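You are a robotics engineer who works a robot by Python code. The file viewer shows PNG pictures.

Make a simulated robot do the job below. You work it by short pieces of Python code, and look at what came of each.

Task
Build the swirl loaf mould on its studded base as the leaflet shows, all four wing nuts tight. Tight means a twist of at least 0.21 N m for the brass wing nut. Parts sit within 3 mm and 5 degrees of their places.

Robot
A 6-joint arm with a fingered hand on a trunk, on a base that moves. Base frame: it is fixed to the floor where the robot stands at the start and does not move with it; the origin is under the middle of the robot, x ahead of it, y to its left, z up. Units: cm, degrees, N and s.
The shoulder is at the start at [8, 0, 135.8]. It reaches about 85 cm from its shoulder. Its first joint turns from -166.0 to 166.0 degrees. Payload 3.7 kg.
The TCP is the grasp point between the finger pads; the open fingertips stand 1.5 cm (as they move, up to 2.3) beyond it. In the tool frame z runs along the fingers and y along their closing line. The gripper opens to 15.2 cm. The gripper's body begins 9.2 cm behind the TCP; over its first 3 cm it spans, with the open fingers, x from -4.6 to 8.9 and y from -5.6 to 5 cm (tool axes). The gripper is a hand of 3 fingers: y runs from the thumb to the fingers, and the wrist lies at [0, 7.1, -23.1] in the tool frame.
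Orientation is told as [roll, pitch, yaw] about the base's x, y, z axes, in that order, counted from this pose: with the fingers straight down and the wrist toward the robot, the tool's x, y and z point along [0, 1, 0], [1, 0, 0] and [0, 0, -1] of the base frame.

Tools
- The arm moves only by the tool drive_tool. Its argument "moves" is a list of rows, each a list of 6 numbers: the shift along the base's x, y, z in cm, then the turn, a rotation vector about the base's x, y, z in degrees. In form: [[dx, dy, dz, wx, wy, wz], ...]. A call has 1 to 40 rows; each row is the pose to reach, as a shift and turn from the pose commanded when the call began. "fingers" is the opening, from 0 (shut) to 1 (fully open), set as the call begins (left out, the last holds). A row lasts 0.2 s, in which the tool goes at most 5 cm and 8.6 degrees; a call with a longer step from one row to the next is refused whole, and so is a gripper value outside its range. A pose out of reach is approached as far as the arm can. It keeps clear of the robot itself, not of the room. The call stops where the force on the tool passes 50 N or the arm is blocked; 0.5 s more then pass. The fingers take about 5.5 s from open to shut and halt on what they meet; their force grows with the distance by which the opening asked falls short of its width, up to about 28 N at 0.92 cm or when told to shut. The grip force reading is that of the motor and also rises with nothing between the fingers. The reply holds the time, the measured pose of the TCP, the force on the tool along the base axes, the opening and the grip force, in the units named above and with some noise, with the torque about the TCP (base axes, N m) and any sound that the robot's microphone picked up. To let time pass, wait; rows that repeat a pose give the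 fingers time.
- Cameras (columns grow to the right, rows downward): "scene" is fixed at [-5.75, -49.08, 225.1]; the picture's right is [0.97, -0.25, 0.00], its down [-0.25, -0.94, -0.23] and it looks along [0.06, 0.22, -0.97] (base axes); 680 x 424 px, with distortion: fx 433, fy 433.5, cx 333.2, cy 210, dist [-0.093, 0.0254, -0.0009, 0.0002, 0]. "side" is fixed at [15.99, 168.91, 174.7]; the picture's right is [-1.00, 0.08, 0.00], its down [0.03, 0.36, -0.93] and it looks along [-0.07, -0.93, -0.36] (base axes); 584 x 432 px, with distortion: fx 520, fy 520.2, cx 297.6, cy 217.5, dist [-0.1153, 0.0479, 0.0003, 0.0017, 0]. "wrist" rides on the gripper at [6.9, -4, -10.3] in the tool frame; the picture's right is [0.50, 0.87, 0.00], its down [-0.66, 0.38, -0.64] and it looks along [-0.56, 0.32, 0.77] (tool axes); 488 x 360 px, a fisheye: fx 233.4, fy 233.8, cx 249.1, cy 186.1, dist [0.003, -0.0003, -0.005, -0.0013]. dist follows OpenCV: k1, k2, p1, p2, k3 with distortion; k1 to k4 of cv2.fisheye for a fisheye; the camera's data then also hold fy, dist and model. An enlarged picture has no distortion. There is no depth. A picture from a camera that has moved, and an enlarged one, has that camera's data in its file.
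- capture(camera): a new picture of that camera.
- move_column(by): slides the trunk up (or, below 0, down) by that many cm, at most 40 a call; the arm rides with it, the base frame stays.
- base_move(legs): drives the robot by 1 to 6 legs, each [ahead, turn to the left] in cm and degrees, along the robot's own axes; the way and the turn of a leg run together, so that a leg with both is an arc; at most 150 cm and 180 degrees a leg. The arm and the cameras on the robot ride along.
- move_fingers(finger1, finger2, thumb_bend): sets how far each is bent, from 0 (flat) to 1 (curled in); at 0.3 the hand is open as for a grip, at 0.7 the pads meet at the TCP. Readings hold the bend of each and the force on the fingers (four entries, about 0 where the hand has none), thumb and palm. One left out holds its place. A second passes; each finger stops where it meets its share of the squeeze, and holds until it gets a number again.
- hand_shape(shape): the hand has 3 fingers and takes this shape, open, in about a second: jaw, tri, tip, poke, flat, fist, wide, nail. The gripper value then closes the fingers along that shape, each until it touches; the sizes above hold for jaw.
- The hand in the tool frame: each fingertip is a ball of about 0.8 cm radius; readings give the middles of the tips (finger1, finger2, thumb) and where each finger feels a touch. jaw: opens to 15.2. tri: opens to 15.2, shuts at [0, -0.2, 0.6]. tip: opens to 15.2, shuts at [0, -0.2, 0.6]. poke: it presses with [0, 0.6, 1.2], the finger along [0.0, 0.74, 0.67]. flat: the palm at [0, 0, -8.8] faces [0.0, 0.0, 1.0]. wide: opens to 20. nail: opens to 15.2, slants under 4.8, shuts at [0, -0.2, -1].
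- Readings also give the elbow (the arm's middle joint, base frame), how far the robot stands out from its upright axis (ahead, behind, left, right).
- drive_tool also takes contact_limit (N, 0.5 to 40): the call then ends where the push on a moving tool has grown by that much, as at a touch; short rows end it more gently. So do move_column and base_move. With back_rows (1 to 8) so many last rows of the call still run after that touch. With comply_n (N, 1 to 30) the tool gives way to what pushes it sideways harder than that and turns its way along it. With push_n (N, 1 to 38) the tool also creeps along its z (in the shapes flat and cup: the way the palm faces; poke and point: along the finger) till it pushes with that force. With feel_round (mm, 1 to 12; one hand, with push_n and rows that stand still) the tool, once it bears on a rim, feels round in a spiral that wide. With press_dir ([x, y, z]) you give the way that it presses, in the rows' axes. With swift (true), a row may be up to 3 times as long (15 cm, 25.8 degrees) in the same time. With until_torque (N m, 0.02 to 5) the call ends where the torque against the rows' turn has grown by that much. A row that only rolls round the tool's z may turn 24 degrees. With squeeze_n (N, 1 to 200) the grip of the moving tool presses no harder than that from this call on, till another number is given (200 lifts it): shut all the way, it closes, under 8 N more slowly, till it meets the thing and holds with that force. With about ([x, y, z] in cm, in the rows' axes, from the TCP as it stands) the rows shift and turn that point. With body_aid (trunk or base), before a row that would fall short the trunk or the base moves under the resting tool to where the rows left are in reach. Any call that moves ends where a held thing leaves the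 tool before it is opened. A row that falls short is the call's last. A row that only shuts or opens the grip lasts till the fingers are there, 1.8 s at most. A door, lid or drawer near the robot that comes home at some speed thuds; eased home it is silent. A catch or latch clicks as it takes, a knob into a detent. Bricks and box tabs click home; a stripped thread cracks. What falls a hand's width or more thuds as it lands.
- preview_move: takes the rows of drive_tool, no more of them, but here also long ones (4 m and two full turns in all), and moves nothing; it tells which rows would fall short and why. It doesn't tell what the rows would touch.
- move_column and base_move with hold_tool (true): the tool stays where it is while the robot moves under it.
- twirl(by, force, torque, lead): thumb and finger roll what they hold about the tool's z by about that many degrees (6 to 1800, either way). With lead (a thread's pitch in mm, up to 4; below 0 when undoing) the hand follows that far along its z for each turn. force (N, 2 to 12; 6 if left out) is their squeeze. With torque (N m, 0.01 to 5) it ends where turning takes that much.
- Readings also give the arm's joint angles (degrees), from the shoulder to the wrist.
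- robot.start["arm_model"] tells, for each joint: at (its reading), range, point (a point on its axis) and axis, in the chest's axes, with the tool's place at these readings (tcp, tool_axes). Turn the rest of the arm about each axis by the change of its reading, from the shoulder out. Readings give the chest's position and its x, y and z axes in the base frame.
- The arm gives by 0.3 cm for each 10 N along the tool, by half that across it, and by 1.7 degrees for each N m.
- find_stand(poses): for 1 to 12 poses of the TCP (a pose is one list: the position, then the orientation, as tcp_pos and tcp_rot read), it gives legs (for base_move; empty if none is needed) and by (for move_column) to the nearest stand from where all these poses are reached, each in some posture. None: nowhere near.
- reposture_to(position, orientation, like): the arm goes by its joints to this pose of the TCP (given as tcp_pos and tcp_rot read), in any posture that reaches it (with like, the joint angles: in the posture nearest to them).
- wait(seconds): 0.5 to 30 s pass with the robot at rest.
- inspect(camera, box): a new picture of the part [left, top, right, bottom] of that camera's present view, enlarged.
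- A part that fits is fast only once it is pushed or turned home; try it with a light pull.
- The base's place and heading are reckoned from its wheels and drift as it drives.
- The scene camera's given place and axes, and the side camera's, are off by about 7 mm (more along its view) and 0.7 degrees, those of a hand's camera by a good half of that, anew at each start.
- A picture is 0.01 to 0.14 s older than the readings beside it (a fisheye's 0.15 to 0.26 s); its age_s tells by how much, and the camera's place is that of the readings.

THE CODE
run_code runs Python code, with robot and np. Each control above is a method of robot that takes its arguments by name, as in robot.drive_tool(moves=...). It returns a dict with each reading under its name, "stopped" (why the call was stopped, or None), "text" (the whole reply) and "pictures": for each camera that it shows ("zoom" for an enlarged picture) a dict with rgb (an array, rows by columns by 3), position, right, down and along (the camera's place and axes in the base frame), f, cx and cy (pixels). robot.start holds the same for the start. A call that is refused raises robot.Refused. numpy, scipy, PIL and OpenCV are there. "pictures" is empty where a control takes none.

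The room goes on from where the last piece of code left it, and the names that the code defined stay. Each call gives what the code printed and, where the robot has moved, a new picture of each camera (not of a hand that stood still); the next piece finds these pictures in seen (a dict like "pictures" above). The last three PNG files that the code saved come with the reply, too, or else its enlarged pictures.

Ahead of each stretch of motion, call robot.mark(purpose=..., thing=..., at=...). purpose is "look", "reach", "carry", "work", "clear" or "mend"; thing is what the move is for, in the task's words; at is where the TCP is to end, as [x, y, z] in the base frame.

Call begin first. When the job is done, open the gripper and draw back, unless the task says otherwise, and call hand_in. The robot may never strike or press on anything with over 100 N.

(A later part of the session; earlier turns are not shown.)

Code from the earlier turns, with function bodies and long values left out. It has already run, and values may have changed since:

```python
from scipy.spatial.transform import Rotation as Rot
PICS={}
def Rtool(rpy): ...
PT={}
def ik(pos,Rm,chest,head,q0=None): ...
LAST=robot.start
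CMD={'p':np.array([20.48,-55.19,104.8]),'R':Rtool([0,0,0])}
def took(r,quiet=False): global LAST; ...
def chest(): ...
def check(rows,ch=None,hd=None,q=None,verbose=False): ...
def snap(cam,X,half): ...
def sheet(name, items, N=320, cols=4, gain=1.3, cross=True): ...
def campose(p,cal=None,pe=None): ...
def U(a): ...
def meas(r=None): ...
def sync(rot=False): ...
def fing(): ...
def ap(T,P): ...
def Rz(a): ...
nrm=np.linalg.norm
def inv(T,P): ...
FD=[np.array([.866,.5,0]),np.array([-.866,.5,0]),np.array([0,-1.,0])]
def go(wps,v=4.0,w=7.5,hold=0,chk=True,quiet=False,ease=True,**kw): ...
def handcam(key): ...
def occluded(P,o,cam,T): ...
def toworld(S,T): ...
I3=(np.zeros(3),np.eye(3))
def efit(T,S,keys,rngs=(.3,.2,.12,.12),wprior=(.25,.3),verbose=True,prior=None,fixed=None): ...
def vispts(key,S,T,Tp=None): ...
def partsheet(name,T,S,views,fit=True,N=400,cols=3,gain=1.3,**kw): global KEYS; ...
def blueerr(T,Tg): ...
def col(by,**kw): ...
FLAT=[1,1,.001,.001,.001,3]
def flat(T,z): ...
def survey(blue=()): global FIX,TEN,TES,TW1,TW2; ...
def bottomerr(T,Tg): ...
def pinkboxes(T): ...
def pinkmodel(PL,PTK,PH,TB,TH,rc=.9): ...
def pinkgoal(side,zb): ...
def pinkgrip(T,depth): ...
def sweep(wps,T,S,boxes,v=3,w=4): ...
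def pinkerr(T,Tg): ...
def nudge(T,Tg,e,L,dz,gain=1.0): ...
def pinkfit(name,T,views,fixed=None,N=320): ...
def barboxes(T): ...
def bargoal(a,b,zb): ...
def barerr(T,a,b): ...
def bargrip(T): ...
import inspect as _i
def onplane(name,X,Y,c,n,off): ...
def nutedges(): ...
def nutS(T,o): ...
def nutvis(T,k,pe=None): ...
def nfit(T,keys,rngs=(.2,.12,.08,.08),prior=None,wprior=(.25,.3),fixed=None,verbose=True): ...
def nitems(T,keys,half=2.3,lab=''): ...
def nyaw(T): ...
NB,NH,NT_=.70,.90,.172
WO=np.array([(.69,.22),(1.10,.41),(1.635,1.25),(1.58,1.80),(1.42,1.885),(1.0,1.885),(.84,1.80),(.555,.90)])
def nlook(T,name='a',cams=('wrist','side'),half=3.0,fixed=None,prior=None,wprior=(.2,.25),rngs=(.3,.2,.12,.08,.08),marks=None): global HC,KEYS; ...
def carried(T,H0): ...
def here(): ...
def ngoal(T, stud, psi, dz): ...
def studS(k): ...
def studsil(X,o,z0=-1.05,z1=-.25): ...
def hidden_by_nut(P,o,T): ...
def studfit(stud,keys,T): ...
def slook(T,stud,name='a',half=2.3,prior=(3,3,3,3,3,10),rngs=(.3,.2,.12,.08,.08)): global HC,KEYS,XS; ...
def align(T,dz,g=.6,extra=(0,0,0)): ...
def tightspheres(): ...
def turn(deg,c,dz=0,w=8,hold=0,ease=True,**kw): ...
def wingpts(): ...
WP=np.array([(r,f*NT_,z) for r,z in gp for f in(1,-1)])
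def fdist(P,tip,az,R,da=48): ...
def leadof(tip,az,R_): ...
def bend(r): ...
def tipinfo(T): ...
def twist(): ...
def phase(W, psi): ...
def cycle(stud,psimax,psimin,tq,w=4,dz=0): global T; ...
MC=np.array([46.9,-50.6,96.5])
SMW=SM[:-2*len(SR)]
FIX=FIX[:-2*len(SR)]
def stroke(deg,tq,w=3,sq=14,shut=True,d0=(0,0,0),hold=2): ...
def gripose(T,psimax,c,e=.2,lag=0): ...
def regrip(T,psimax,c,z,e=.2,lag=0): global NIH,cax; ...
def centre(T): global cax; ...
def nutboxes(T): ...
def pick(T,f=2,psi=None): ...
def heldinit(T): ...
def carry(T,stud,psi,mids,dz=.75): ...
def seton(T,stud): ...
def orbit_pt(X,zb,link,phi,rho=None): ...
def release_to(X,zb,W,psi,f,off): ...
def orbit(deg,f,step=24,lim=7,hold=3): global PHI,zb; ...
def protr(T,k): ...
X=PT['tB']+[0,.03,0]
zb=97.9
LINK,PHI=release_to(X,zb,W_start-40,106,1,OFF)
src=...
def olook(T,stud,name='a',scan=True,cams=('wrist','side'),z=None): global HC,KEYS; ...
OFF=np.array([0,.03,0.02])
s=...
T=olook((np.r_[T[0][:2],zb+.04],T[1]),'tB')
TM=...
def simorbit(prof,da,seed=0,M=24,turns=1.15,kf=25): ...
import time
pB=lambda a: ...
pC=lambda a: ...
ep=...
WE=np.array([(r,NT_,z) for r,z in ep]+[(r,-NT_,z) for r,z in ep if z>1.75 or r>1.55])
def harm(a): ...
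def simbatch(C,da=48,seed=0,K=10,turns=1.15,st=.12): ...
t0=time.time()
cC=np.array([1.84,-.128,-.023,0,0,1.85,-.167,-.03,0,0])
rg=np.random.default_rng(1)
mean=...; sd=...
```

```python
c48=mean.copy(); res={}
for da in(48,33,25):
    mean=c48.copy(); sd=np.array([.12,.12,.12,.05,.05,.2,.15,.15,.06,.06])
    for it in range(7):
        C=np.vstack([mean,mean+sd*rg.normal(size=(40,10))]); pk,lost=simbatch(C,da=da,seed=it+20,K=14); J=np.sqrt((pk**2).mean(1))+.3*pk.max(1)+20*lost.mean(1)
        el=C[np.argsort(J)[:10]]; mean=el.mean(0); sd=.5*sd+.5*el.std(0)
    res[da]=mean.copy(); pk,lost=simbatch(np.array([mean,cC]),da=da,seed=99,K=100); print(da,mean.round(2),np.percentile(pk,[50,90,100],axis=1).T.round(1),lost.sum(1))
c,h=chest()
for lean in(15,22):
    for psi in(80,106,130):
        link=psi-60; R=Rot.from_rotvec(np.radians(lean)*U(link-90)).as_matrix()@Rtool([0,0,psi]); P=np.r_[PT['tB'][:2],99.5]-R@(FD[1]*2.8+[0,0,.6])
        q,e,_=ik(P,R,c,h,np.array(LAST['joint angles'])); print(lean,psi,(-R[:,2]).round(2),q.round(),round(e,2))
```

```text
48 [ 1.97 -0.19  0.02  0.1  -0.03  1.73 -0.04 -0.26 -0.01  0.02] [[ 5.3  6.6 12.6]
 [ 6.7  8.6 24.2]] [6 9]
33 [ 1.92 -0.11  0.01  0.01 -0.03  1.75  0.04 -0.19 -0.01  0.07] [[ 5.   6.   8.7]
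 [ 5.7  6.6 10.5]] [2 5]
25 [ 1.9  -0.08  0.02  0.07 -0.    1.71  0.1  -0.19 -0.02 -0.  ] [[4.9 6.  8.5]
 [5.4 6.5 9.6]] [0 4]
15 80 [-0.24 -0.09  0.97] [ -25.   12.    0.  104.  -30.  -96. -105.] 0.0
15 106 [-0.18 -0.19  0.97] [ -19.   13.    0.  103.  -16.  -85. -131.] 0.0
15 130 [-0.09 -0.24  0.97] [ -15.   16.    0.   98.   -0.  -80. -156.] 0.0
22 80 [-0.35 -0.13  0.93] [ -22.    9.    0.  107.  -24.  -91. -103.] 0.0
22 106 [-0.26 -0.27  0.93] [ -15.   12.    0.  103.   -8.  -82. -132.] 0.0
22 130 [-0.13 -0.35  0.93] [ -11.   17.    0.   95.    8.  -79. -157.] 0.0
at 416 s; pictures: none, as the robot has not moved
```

```python
PROF=(c48+res[48])/2; print(PROF.round(2))
def orbit_pt(X,zb,link,phi,rho=None):
    H=harm(link-phi); return np.r_[(X+(PROF[:5]@H if rho is None else rho)*U(phi))[:2],zb+PROF[5:]@H]
def orbit(deg,f,step=24,lim=9,hold=3,pre=()):
    global PHI,zb
    n=int(np.ceil(deg/step)); tip=CMD['R']@(FD[f]*2.82+[0,0,.6]); A=np.r_[[0]*len(pre),np.arange(1,n+1)*deg/n]
    P=np.array(list(pre)+[orbit_pt(X,max(97.52,zb-a/3600),LINK,PHI-a) for a in A[len(pre):]])-tip-OFF; rows=np.c_[P-CMD['p'],np.zeros((len(P),3))]; assert check(rows)
    rows=np.vstack([rows]+[rows[-1]]*hold); r=took(robot.drive_tool(moves=rows.round(4).tolist(),contact_limit=lim))
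    if r['stopped']:
        import re; k=min(len(P),int(re.search(r'row (\d+)',r['stopped']).group(1))); Q=np.vstack([CMD['p'],P]); AA=np.r_[0,A]; u=np.linspace(max(0,k-4),k,81)
        QQ=np.array([np.interp(u,np.arange(len(Q)),Q[:,i]) for i in range(3)]).T; j=nrm(QQ-meas()[0],axis=1).argmin(); CMD['p']=QQ[j]; deg=np.interp(u[j],np.arange(len(Q)),AA)
    else: CMD['p']=P[-1]
    PHI-=deg; zb=max(97.52,zb-deg/3600); print('  went %.0f, phi %.0f az %.0f zb %.2f'%(deg,PHI,(LINK-PHI)%360,zb),'dev',meas()[0]-CMD['p']); return r['stopped']
robot.mark(purpose='mend',thing='brass wing nut',at=(CMD['p']+[0,-1.2,0]).round(2).tolist())
took(robot.drive_tool(moves=[[-.5,0,.4,0,0,0],[-.8,-.1,.85,0,0,0],[-.8,-.1,.85,0,0,0]])); sync(); fing()
robot.mark(purpose='work',thing='brass wing nut',at=CMD['p'].round(2).tolist())
zb=97.85; PHI=222; X=PT['tB']+[.03,.02,0]; OFF=np.array([0,0,.03])
pre=[orbit_pt(X,zb,LINK,200,2.35)+[0,0,.55],orbit_pt(X,zb,LINK,222,2.15)+[0,0,.35],orbit_pt(X,zb,LINK,222)]
print([round(fdist(ap(T,WP),p_,LINK,.8)[0],2) for p_ in pre])
s=orbit(520,1,step=16,pre=pre,hold=3); fing(); T=olook((np.r_[T[0][:2],zb+.02],T[1]),'tB'); tipinfo(T)
```

```text
[ 1.95 -0.16  0.01  0.08 -0.03  1.77 -0.06 -0.23 -0.02  0.01]
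t 416.8 pos [ 48.13 -37.5  101.05] rot [  0.3   0.3 105.9] F [-0.2 -0.7  0.5] T [ 0.02  0.01 -0.01] w 2.58 ff 0.1 [0.  0.  0.  0.1 0.  0. ]  
    joints allow a turn about the tool's z of: [40.0, -30.0]
  r [2.336 3.391 2.4  ] z [-1.02  0.82 -0.94] [0.68, 0.56, 0.54]
[np.float64(0.41), np.float64(0.56), np.float64(0.35)]
  j3 min 94 j5 min -93 j6 -135..-129 elbow z min 114
t 425.7 pos [ 51.57 -35.68 100.12] rot [  0.3   0.1 106. ] F [-2.3  1.9 -0.1] T [0.02 0.   0.05] w 2.57 ff 1.5 [0.  2.7 0.  0.  0.  0. ]  
    mean force: [-2.65, 1.76, 0.4]
    touch: [-, [-2.22, 0.49, 1.01], -]
    joints allow a turn about the tool's z of: [40.0, -40.0]
  went 520, phi -298 az 344 zb 97.71 dev [-0.178  0.098  0.008]
  r [2.336 2.368 2.44 ] z [-1.02  1.06 -0.98] [0.68, 0.61, 0.54]
[(118, 37), (116, 37), (115, 37), (115, 37)]
nfit [ 0.028  0.005 -0.014 -0.013 -0.105 -0.124] wrist [-0.097 -0.143  0.205  0.034  0.008  0.089] wr573:78/118(0.020) wr573f:163/230(0.013) wr574:103/132(0.018) wr574f:11/19(0.013) si575:61/74(0.010)
nut z 97.711 dxy [0.028 0.045] W 36.6 stand-out 0.16 | hand-cmd [-0.145  0.057  0.283] in hand [-1.272 -0.012  2.604]
  rho 3.48 phi 176 h 3.64 nut frame [-2.629  2.274  3.643]
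  rho 1.45 phi 74 h 1.54 nut frame [1.152 0.888 1.537]
  rho 2.71 phi -101 h 3.60 nut frame [-1.989 -1.841  3.597]
at 426 s; pictures: scene, wrist, side, a.png
```

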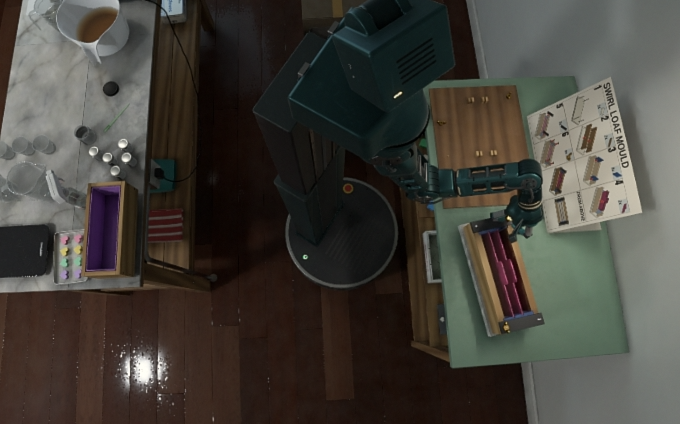

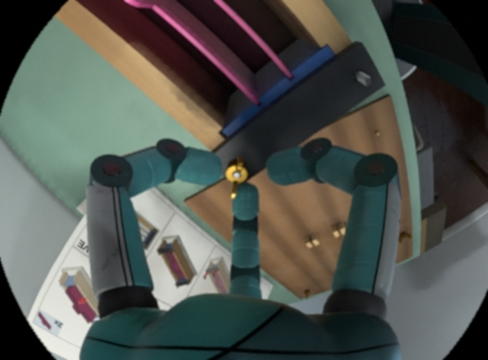

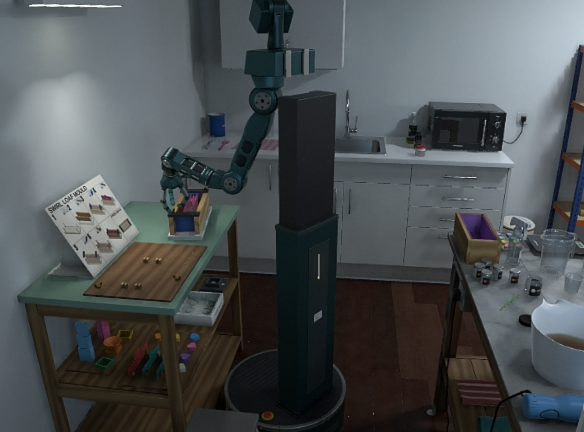

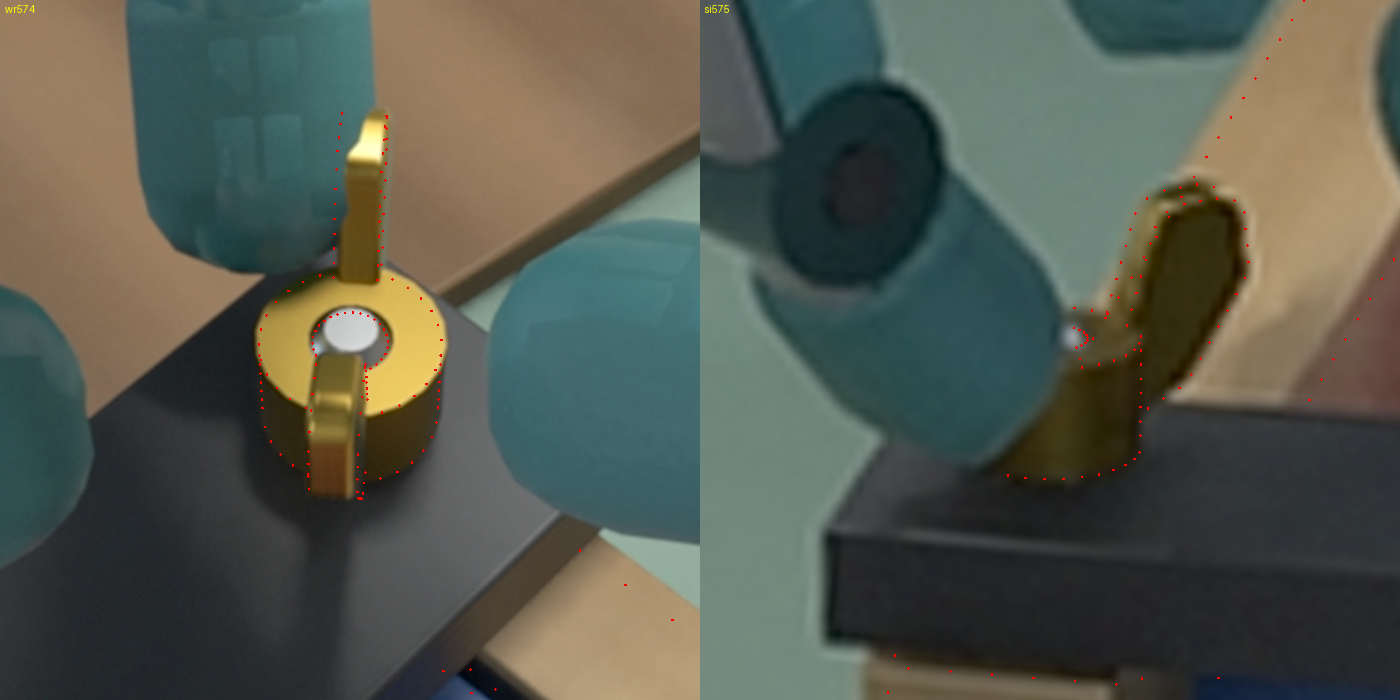

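```python
s=orbit(480,1,step=16,hold=0)
if not s: s=orbit(340,1,step=10,lim=7.5,hold=3)
fing(); T=olook((np.r_[T[0][:2],zb+.02],T[1]),'tB'); tipinfo(T)
```

```text
j3 min 94 j5 min -92 j6 -134..-129 elbow z min 114
t 432.7 pos [ 51.98 -39.17  99.82] rot [  0.1   0.3 105.7] F [2.3 0.6 1.1] T [ 0.01 -0.05 -0.08] w 2.57 ff 1.1 [0. 3. 0. 0. 0. 0.]  
    touch: [-, [-2.04, 1.77, 1.53], -]
    joints allow a turn about the tool's z of: [50.0, -40.0]
  went 480, phi -778 az 104 zb 97.57 dev [ 0.149 -0.011  0.094]
  j3 min 94 j5 min -92 j6 -134..-129 elbow z min 114
t 440.4 pos [ 52.44 -38.48  99.67] rot [  0.2   0.1 105.9] F [2.2 1.  0.9] T [ 0.03 -0.05 -0.01] w 2.57 ff 0.8 [0.1 2.3 0.  0.  0.  0.1]  
    mean force: [2.22, 1.23, -0.31]
    touch: [-, [-1.85, 1.57, 1.38], -]
    joints allow a turn about the tool's z of: [50.0, -40.0]
  went 340, phi -1118 az 84 zb 97.52 dev [0.151 0.138 0.058]
  r [2.336 2.945 2.47 ] z [-1.02  1.65 -0.93] [0.68, 0.56, 0.5]
[(126, 125), (126, 125), (126, 125), (121, 124)]
nfit [-0.05  -0.026 -0.017  0.092 -0.273 -0.429] wrist [-0.119  0.09  -0.056 -0.144  0.081 -0.226] wr576:85/122(0.022) wr576f:197/275(0.017) wr577:115/126(0.013) wr577f:10/21(0.033) si578:57/101(0.027)
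nut z 97.523 dxy [-0.05   0.014] W 124.1 stand-out 0.235 | hand-cmd [0.032 0.108 0.047] in hand [-1.215  2.848  2.155]
  rho 3.60 phi -137 h 3.21 nut frame [-0.556  3.539  3.224]
  rho 1.98 phi -30 h 0.50 nut frame [-1.786 -0.853  0.494]
  rho 5.44 phi -87 h 3.12 nut frame [-4.66   2.796  3.126]
at 440 s; pictures: scene, wrist, side, a.png
```

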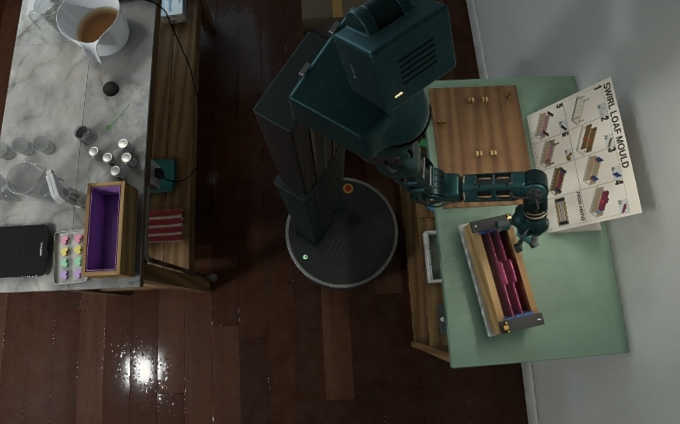

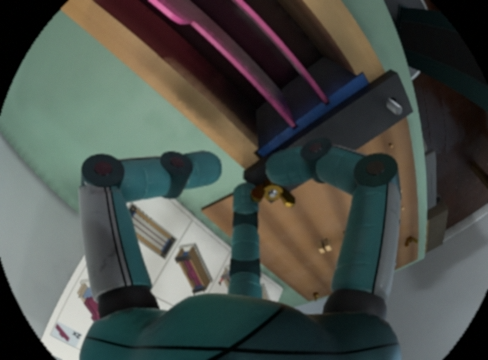

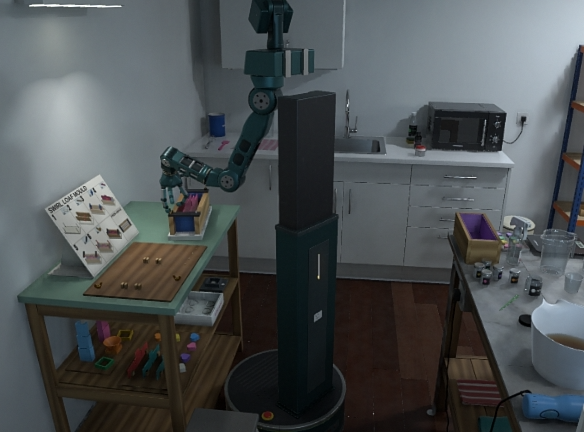

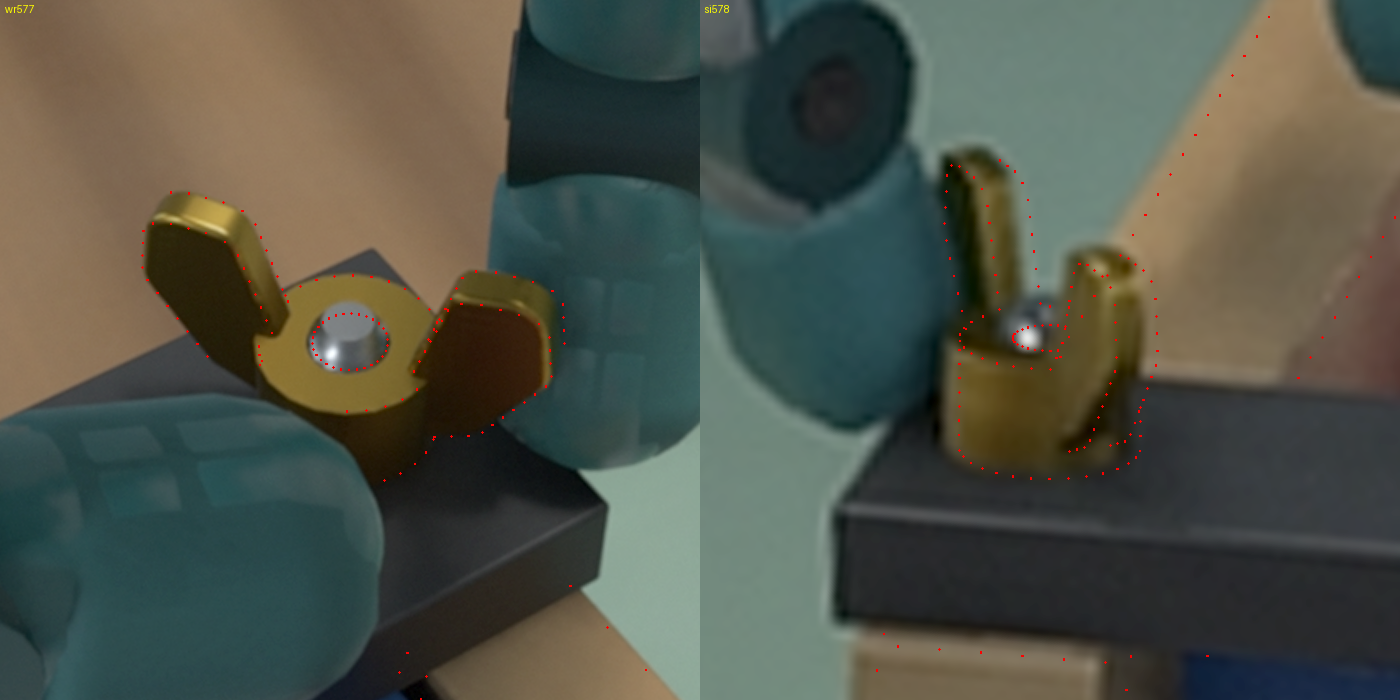

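```python
cands=np.array([cC,PROF,[1.88,-.14,0,.04,-.02,1.8,-.14,-.09,0,0],[1.9,-.15,-.03,.05,0,1.75,-.14,-.08,0,0],[1.87,-.15,-.03,.04,0,1.8,-.17,-.05,0,0]])
pk,lost=simbatch(cands,seed=99,K=100); print(np.percentile(pk,[50,90,100],axis=1).T.round(1),lost.sum(1))
PROF=cands[4]
took(robot.move_fingers(finger1=bend(2.8),finger2=bend(2.8))); fing(); print(LAST['fingertips'])
TM=partsheet('b',(MC,np.eye(3)),SMW,[('scene',PT['tA']-MC,5),('scene',PT['tD']-MC,5),('scene',PT['tC']-MC+[0,2,-2],6),('side',PT['tA']-MC-[0,0,4],6),('side',PT['tB']-MC-[0,0,4],6),('side',PT['tD']-MC-[0,0,2],5)],rngs=(.5,.3,.2,.12,.1),prior=FLAT,N=450)
print(TM[0]-MC,{k:(ap(TM,PT[k]-MC)-PT[k]).round(2) for k in('tA','tB','tC','tD')})
sheet('c',[(k,c,PT[k],1.5) for k in('tA','tD') for c in('scene','side')],N=380)
```

```text
[[ 6.7  8.6 24.2]
 [ 5.4  6.6 12.1]
 [ 6.3  7.7 25.7]
 [ 6.3  7.7 26.3]
 [ 6.5  8.2 25.3]] [9 6 8 8 7]
t 441.7 pos [ 52.22 -38.58  99.66] rot [  0.2   0.1 105.9] F [-0.2  0.4  0. ] T [-0.01 -0.01  0.  ] w 3.04 ff 0.1 [0.  0.  0.1 0.  0.  0. ]  
    mean force: [0.31, 0.1, 0.23]
  r [2.636 3.555 2.47 ] z [ 0.34  1.02 -0.93] [0.61, 0.55, 0.5]
[[2.31, 1.27, 0.34], [-3.1, 1.74, 1.02], [0.01, -2.47, -0.93]]
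efit [ 0.032 -0.025  0.     0.001 -0.001 -0.043] wrist [0. 0. 0. 0. 0. 0.] sc579:193/265(0.031) sc580:300/370(0.017) sc581:305/361(0.019) si582:450/666(0.027) si583:415/656(0.025) si584:381/580(0.023)
pos [ 46.932 -50.625  96.5  ] roll 0.00 pitch -0.00 yaw -0.04
[ 0.032 -0.025  0.   ] {'tA': array([ 0.04, -0.02,  0.  ]), 'tB': array([ 0.04, -0.03,  0.  ]), 'tC': array([ 0.02, -0.02,  0.  ]), 'tD': array([ 0.02, -0.03,  0.  ])}
at 442 s; pictures: scene, wrist, side, b.png, c.png
```

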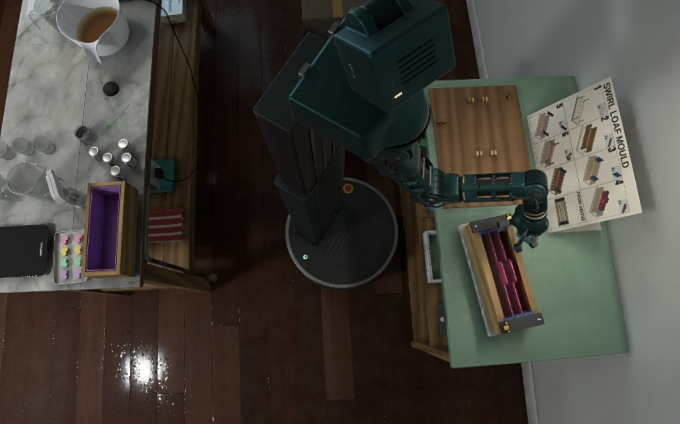

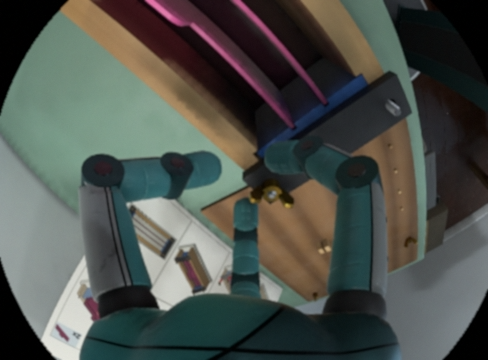

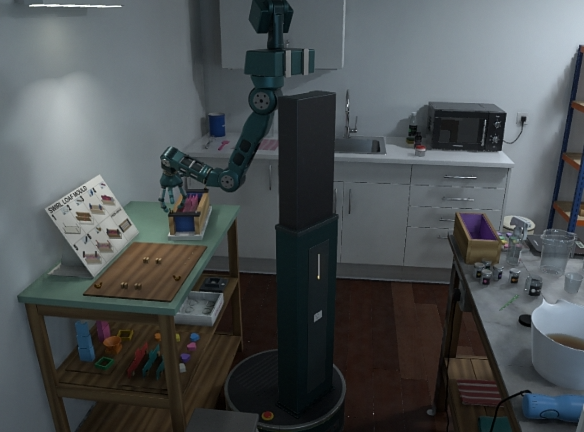

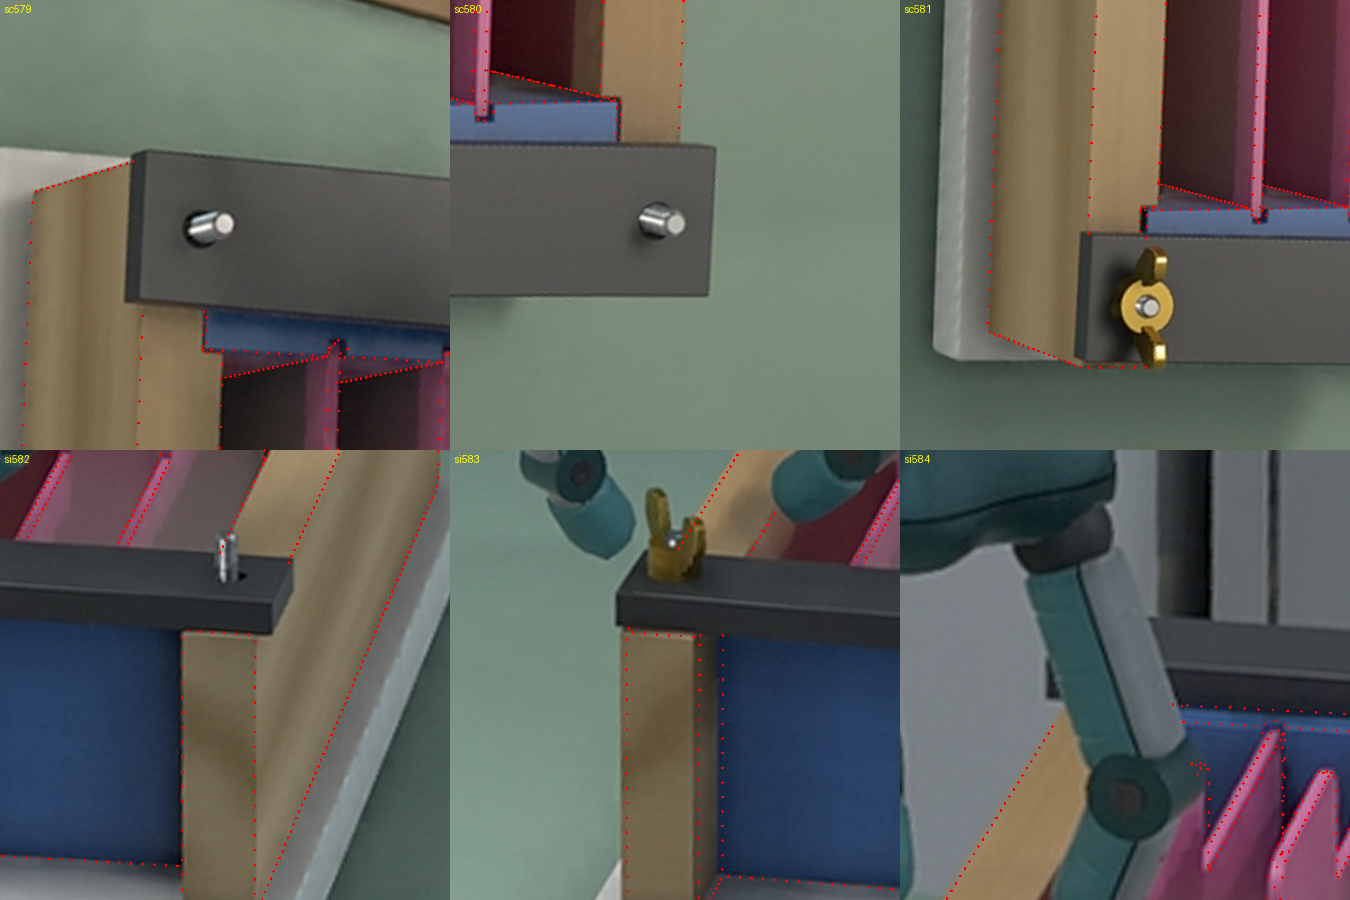

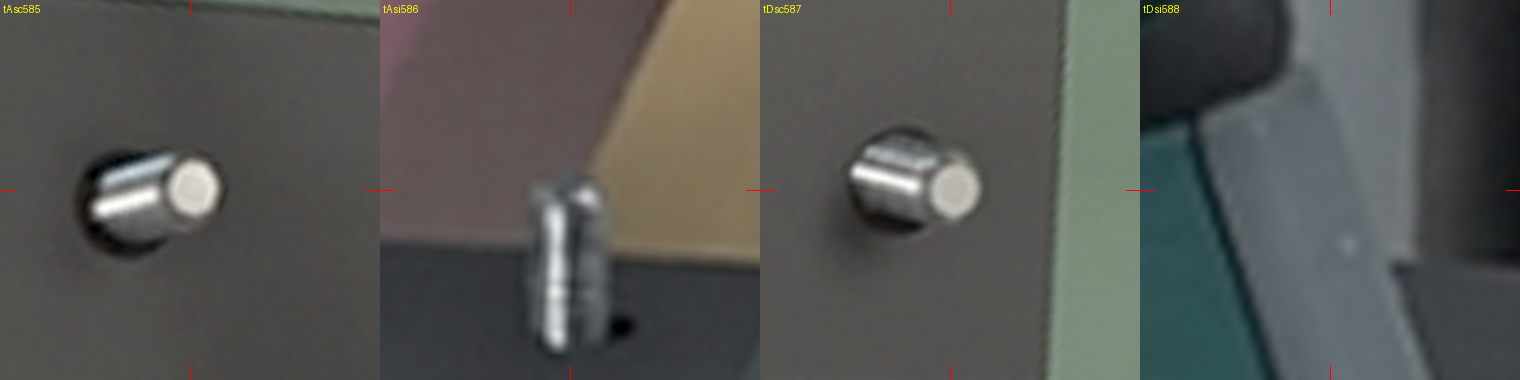

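```python
took(robot.wait(seconds=1.0)); fing()
```

```text
t 442.7 pos [ 52.33 -38.59  99.67] rot [  0.2   0.1 105.9] F [ 2.3  0.  -1.2] T [-0.02 -0.02 -0.02] w 3.34 ff 0.8 [0.  2.1 0.1 0.  0.  0.1]  
    mean force: [1.13, 0.59, -0.24]
    touch: [-, [-1.76, 1.4, 0.53], -]
  r [2.926 2.874 2.47 ] z [ 0.64  0.47 -0.93] [0.59, 0.6, 0.5]
at 443 s; pictures: scene, wrist, side
```

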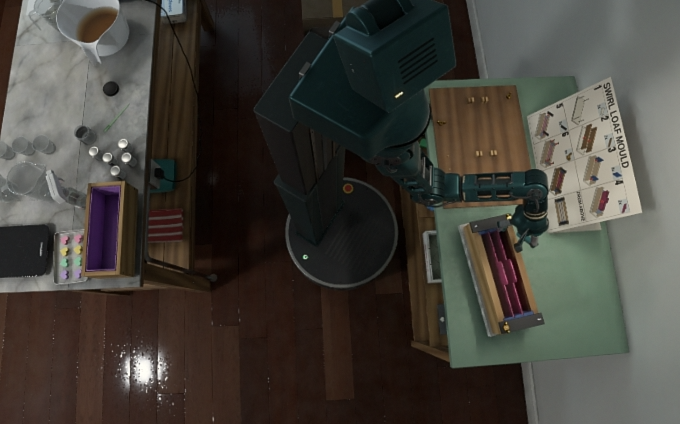

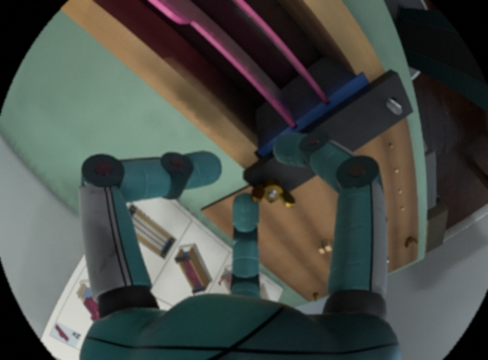

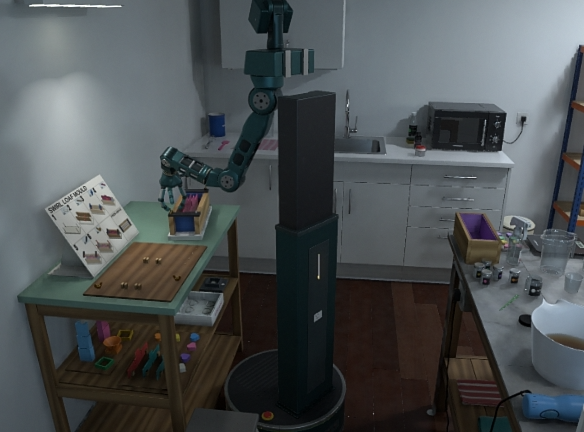

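```python
zb=97.6; OFF=np.array([0,0,.1]); X=PT['tB']+[.03,.02,0]
s=orbit(396,1,step=11,lim=8,hold=3)
fing(); T=olook((np.r_[T[0][:2],97.55],T[1]),'tB'); tipinfo(T)
```

```text
j3 min 94 j5 min -91 j6 -134..-129 elbow z min 114
t 446.1 pos [ 48.48 -38.37 100.23] rot [  0.1   0.  105.8] F [-6.6 -1.8  2. ] T [0.01 0.02 0.13] w 3.34 ff 3.3 [0.  6.2 0.  0.  0.  0.1] STOP stopped in row 13: the force on the tool changed by as much as was asked; the commanded pose now lies on the row's line, as far along as the tool got
    touch: [-, [-3.41, 1.6, 0.95], -]
    joints allow a turn about the tool's z of: [40.0, -30.0]
    stopped in row 13: the force on the tool changed by as much as was asked; the commanded pose now lies on the row's line, as far along as the tool got
  went 121, phi -1239 az 205 zb 97.57 dev [-0.422 -0.148  0.201]
  r [2.926 2.964 2.47 ] z [ 0.64  0.53 -0.93] [0.59, 0.59, 0.5]
[(67, 13), (67, 13), (67, 13), (67, 13)]
nfit [ 0.027 -0.05  -0.027  0.138  0.092 -0.088] wrist [-0.226  0.066  0.054  0.181 -0.247 -0.358] wr589:52/62(0.012) wr589f:108/195(0.023) wr590:58/68(0.009) wr590f:12/15(0.011) si591:100/125(0.011)
nut z 97.523 dxy [ 0.027 -0.01 ] W 13.4 stand-out -0.085 | hand-cmd [-0.472 -0.107  0.308] in hand [-4.934  1.574  2.833]
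  rho 7.44 phi -164 h 2.18 nut frame [-7.432 -0.325  2.176]
  rho 2.39 phi -163 h 2.30 nut frame [-2.385 -0.147  2.298]
  rho 6.39 phi -125 h 3.75 nut frame [-4.799 -4.216  3.762]
at 446 s; pictures: scene, wrist, side, a.png
```

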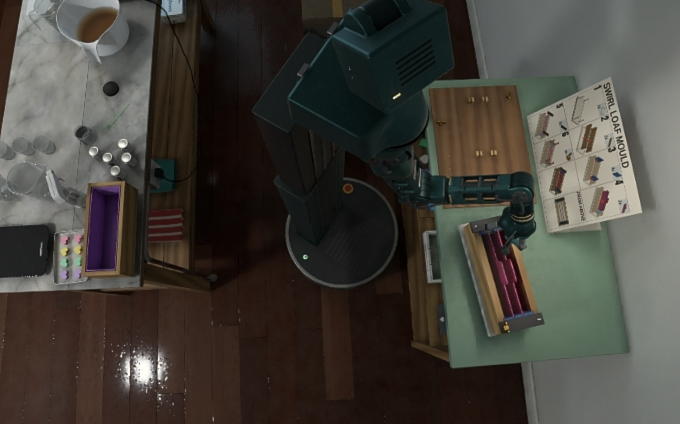

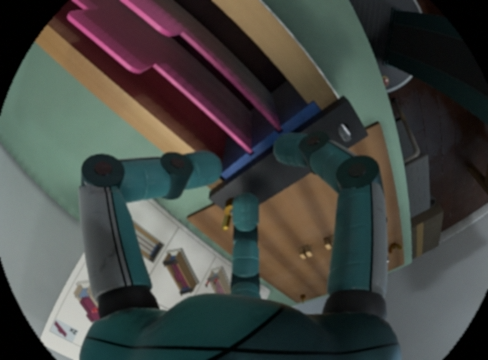

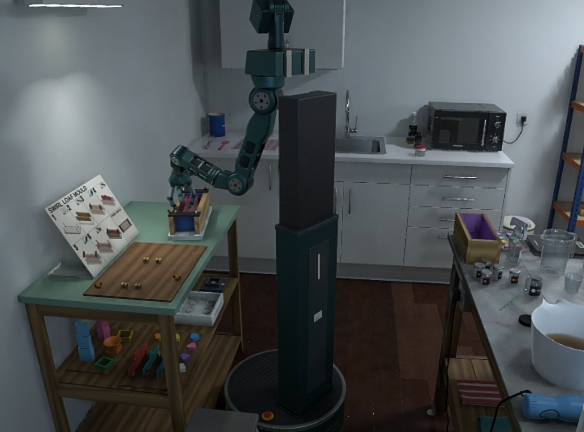

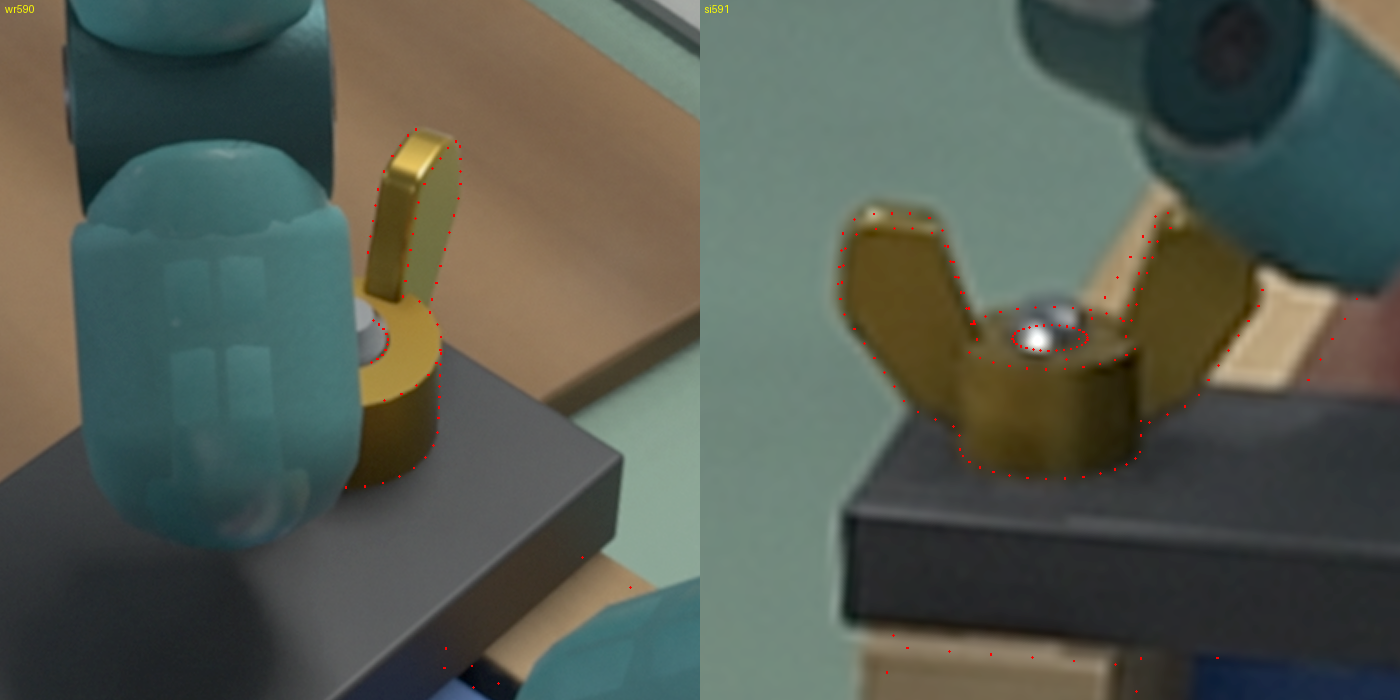

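```python
ep=np.array([a+(b-a)*u for a,b in zip(WO[1:-1],WO[2:]) for u in np.arange(0,1,min(1,.1/nrm(b-a)))]+[(r,z) for r in np.arange(.85,1.55,.1) for z in(1.2,1.35,1.5,1.65)])
W3=np.array([(s*r,f*NT_,z) for r,z in ep for f in(1,-1) for s in(1,-1)]+[[NB*np.cos(t),NB*np.sin(t),NH] for t in np.radians(np.arange(0,360,10))])
def sim3(r,eps,h_,tri_=0,K=40,orbits=1.4,st=.25,seed=0,da=80):
    rg=np.random.default_rng(seed); mu=rg.uniform(.2,1.3,K); Rr=rg.uniform(.68,.88,K); Le=rg.uniform(.1,.28,K); off=rg.uniform(-.17,.17,(K,3)); kf=rg.uniform(12,30,K)[:,None]; I=np.arange(K); rc=.45
    th=rg.uniform(0,np.pi,K); th0=th.copy(); d=np.zeros((K,3)); ft=np.zeros((3,K,3)); peak=np.zeros(K); prev=None; pk0=None
    for a_ in np.arange(-120,360*orbits,st):
        o=(eps+tri_*(1+np.cos(np.radians(3*a_)))/2)*min(1,(a_+120)/120)*U(a_)+off+d+[0,0,h_]; c,s=np.cos(th),np.sin(th); tq=0; Fs=0
        P=np.stack([c[:,None]*W3[:,0]-s[:,None]*W3[:,1],s[:,None]*W3[:,0]+c[:,None]*W3[:,1],np.tile(W3[:,2],(K,1))],-1)
        for j in range(3):
            u=U(120*j); e=u*np.sin(np.radians(da))+[0,0,np.cos(np.radians(da))]; V=P-(o+r*u)[:,None]; t=V@e; rr=np.sqrt(np.maximum((V*V).sum(2)-t*t,1e-9))
            a=np.minimum(t+Le[:,None],0); b=np.maximum(rr-(Rr-rc)[:,None],0); i=(a*a+b*b).argmin(1); a,b=a[I,i],b[I,i]; D=np.hypot(a,b)
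            n=(a[:,None]*e+(b/rr[I,i])[:,None]*(V[I,i]-t[I,i][:,None]*e))/np.maximum(D,1e-6)[:,None]; fn=np.maximum(0,rc-D)*100; Pc=P[I,i]
            if prev is not None: ft[j]+=100*((o-prev[0])-np.c_[-Pc[:,1],Pc[:,0],0*th]*(th-prev[1])[:,None])
            ft[j]-=n*(ft[j]*n).sum(1)[:,None]; ft[j]*=np.minimum(1,mu*fn/np.maximum(nrm(ft[j],axis=1),1e-9))[:,None]; F=n*fn[:,None]+ft[j]; tq=tq+Pc[:,0]*F[:,1]-Pc[:,1]*F[:,0]; Fs=Fs+F
        prev=(o,th.copy()); th=th+np.sign(tq)*np.maximum(0,abs(tq)-3.3)/700; d=d+(-Fs-kf*d)/250; peak=np.maximum(peak,nrm(Fs,axis=1))
        if pk0 is None and a_>=360*orbits-360: pk0=peak.copy(); peak[:]=0; th0=th.copy()
    adv=np.degrees(th0-th); return 'start peak %s | run peak %s adv min %.0f med %.0f'%(np.percentile(pk0,[50,100]).round(1),np.percentile(peak,[50,90,100]).round(1),adv.min(),np.median(adv))
for a in((2.7,1.15,1.45,0),(2.7,1.25,1.5,0),(2.7,1.1,1.45,.25),(2.7,1.15,1.45,.4),(2.7,1.0,1.45,.5),(2.7,1.1,1.45,.7)): print(a,sim3(*a))
```

```text
(2.7, 1.15, 1.45, 0) start peak [ 8.9 17.7] | run peak [15.4 18.8 20. ] adv min 18 med 155
(2.7, 1.25, 1.5, 0) start peak [ 9.9 19.7] | run peak [13.  17.3 21.3] adv min 41 med 179
(2.7, 1.1, 1.45, 0.25) start peak [ 7.5 17.1] | run peak [10.5 14.3 18.7] adv min 38 med 179
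(2.7, 1.15, 1.45, 0.4) start peak [ 6.3 18.3] | run peak [ 6.8  8.6 17.6] adv min 101 med 180
(2.7, 1.0, 1.45, 0.5) start peak [ 5.9 15.8] | run peak [ 6.5 11.4 15.8] adv min 35 med 180
(2.7, 1.1, 1.45, 0.7) start peak [ 6.2 25.6] | run peak [7.4 9.  9.8] adv min 136 med 180
at 446 s; pictures: none, as the robot has not moved
```

```python
robot.mark(purpose='mend',thing='brass wing nut',at=[50.4,-36.4,101.35])
R=CMD['R']; P=X+1.9*U(80)-R@(FD[1]*3.9); P[2]=101.4; p=CMD['p']
go([(np.r_[p[:2]+[-.5,-.15],101.2],None),(P,None)],v=1.1,hold=1); sync()
took(robot.move_fingers(finger2=0.0)); fing()
for i in range(5):
    t_=np.array(LAST['fingertips'][1])
    if t_[2]>1.5 and abs(np.hypot(*t_[:2])-3.9)<.45: break
    took(robot.wait(seconds=1.0),True); fing()
print(LAST['clock'],LAST['fingertips'])
```

```text
j3 min 102 j5 min -94 j6 -135..-132 elbow z min 115
t 447.7 pos [ 50.26 -36.5  101.48] rot [  0.2   0.1 105.8] F [ 0.  -0.4  0.4] T [ 0.03 -0.01  0.03] w 3.34 ff 0.0 [0.1 0.  0.  0.  0.1 0.1]  
    joints allow a turn about the tool's z of: [40.0, -40.0]
  dev [-0.119 -0.006  0.106] [-0.136  0.23  -0.129]
t 449.0 pos [ 50.23 -36.54 101.47] rot [  0.1   0.  105.8] F [-0.2  0.1 -0.3] T [ 0.01 -0.02  0.01] w 3.34 ff 0.1 [0.  0.  0.  0.1 0.  0. ]  
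    mean force: [0.17, 0.11, 0.06]
  r [2.926 9.655 2.47 ] z [ 0.64 -0.22 -0.93] [0.59, 0.2, 0.5]
  r [ 2.926 11.37   2.47 ] z [ 0.64 -1.2  -0.93] [0.59, 0.03, 0.5]
  r [ 2.926 11.37   2.47 ] z [ 0.64 -1.2  -0.93] [0.59, 0.02, 0.5]
  r [ 2.926 11.37   2.47 ] z [ 0.64 -1.2  -0.93] [0.59, 0.02, 0.5]
  r [ 2.926 11.37   2.47 ] z [ 0.64 -1.2  -0.93] [0.59, 0.02, 0.5]
  r [ 2.926 11.37   2.47 ] z [ 0.64 -1.2  -0.93] [0.59, 0.02, 0.5]
454.0 [[2.5, 1.52, 0.64], [-9.89, 5.61, -1.2], [0.01, -2.47, -0.93]]
at 454 s; pictures: scene, wrist, side
```

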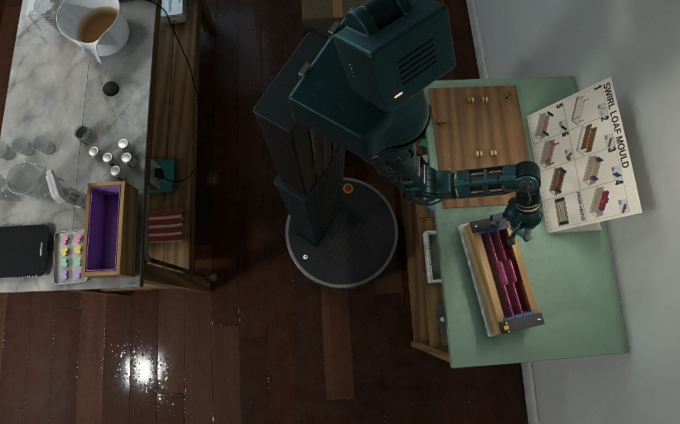

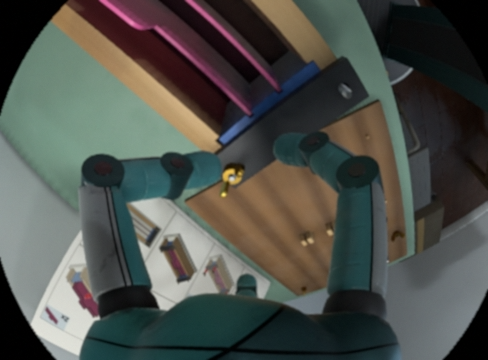

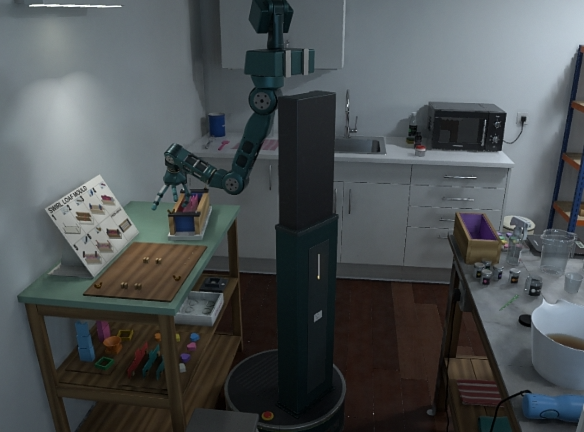

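```python
RP=7.3
took(robot.move_fingers(finger2=bend(RP))); fing()
P=X+1.9*U(80)-R@(FD[1]*RP); P[2]=101.2
go([(P,None)],v=1.1,hold=4); fing()
T=olook((T[0],T[1]),'tB',scan=False,z=97.55); tipinfo(T)
sheet('c',[('','side',ap(meas(),np.array(LAST['fingertips'][1]))+[0,0,1],5)],N=600,gain=1.6)
```

```text
t 455.2 pos [ 50.24 -36.54 101.47] rot [  0.1   0.  105.8] F [0.3 0.6 0.1] T [-0.01  0.   -0.01] w 3.34 ff 0.0 [0.1 0.  0.  0.  0.  0. ]  
    mean force: [0.04, -0.17, 0.26]
  r [2.926 7.646 2.47 ] z [ 0.64  0.6  -0.93] [0.59, 0.34, 0.5]
  j3 min 103 j5 min -93 j6 -136..-133 elbow z min 115
t 456.9 pos [ 48.16 -38.74 101.16] rot [  0.1   0.  105.8] F [ 0.3 -0.1 -0.5] T [ 0.03 -0.02  0.03] w 3.34 ff 0.0 [0.  0.1 0.  0.  0.1 0.1]  
    mean force: [0.1, -0.28, 0.14]
    joints allow a turn about the tool's z of: [40.0, -30.0]
  dev [0.066 0.112 0.01 ] [-0.073  0.158 -0.137]
  r [2.926 7.519 2.47 ] z [ 0.64  0.61 -0.93] [0.59, 0.35, 0.5]
[(119, 13), (118, 13), (118, 13), (118, 13)]
nfit [ 0.027 -0.028 -0.016 -0.132 -0.063 -0.261] wrist [-0.192 -0.05   0.097 -0.083 -0.115 -0.189] wr592:103/128(0.022) wr592f:127/190(0.018) wr593:118/131(0.010) wr593f:13/15(0.006) si594:89/108(0.011)
nut z 97.534 dxy [0.027 0.012] W 12.4 stand-out 0.285 | hand-cmd [-0.022  0.043  0.089] in hand [-5.49   1.921  3.742]
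  rho 7.99 phi -161 h 3.12 nut frame [-7.947 -0.86   3.118]
  rho 2.12 phi 77 h 3.13 nut frame [0.908 1.913 3.131]
  rho 7.03 phi -126 h 4.69 nut frame [-5.229 -4.701  4.681]
at 457 s; pictures: scene, wrist, side, a.png, c.png
```

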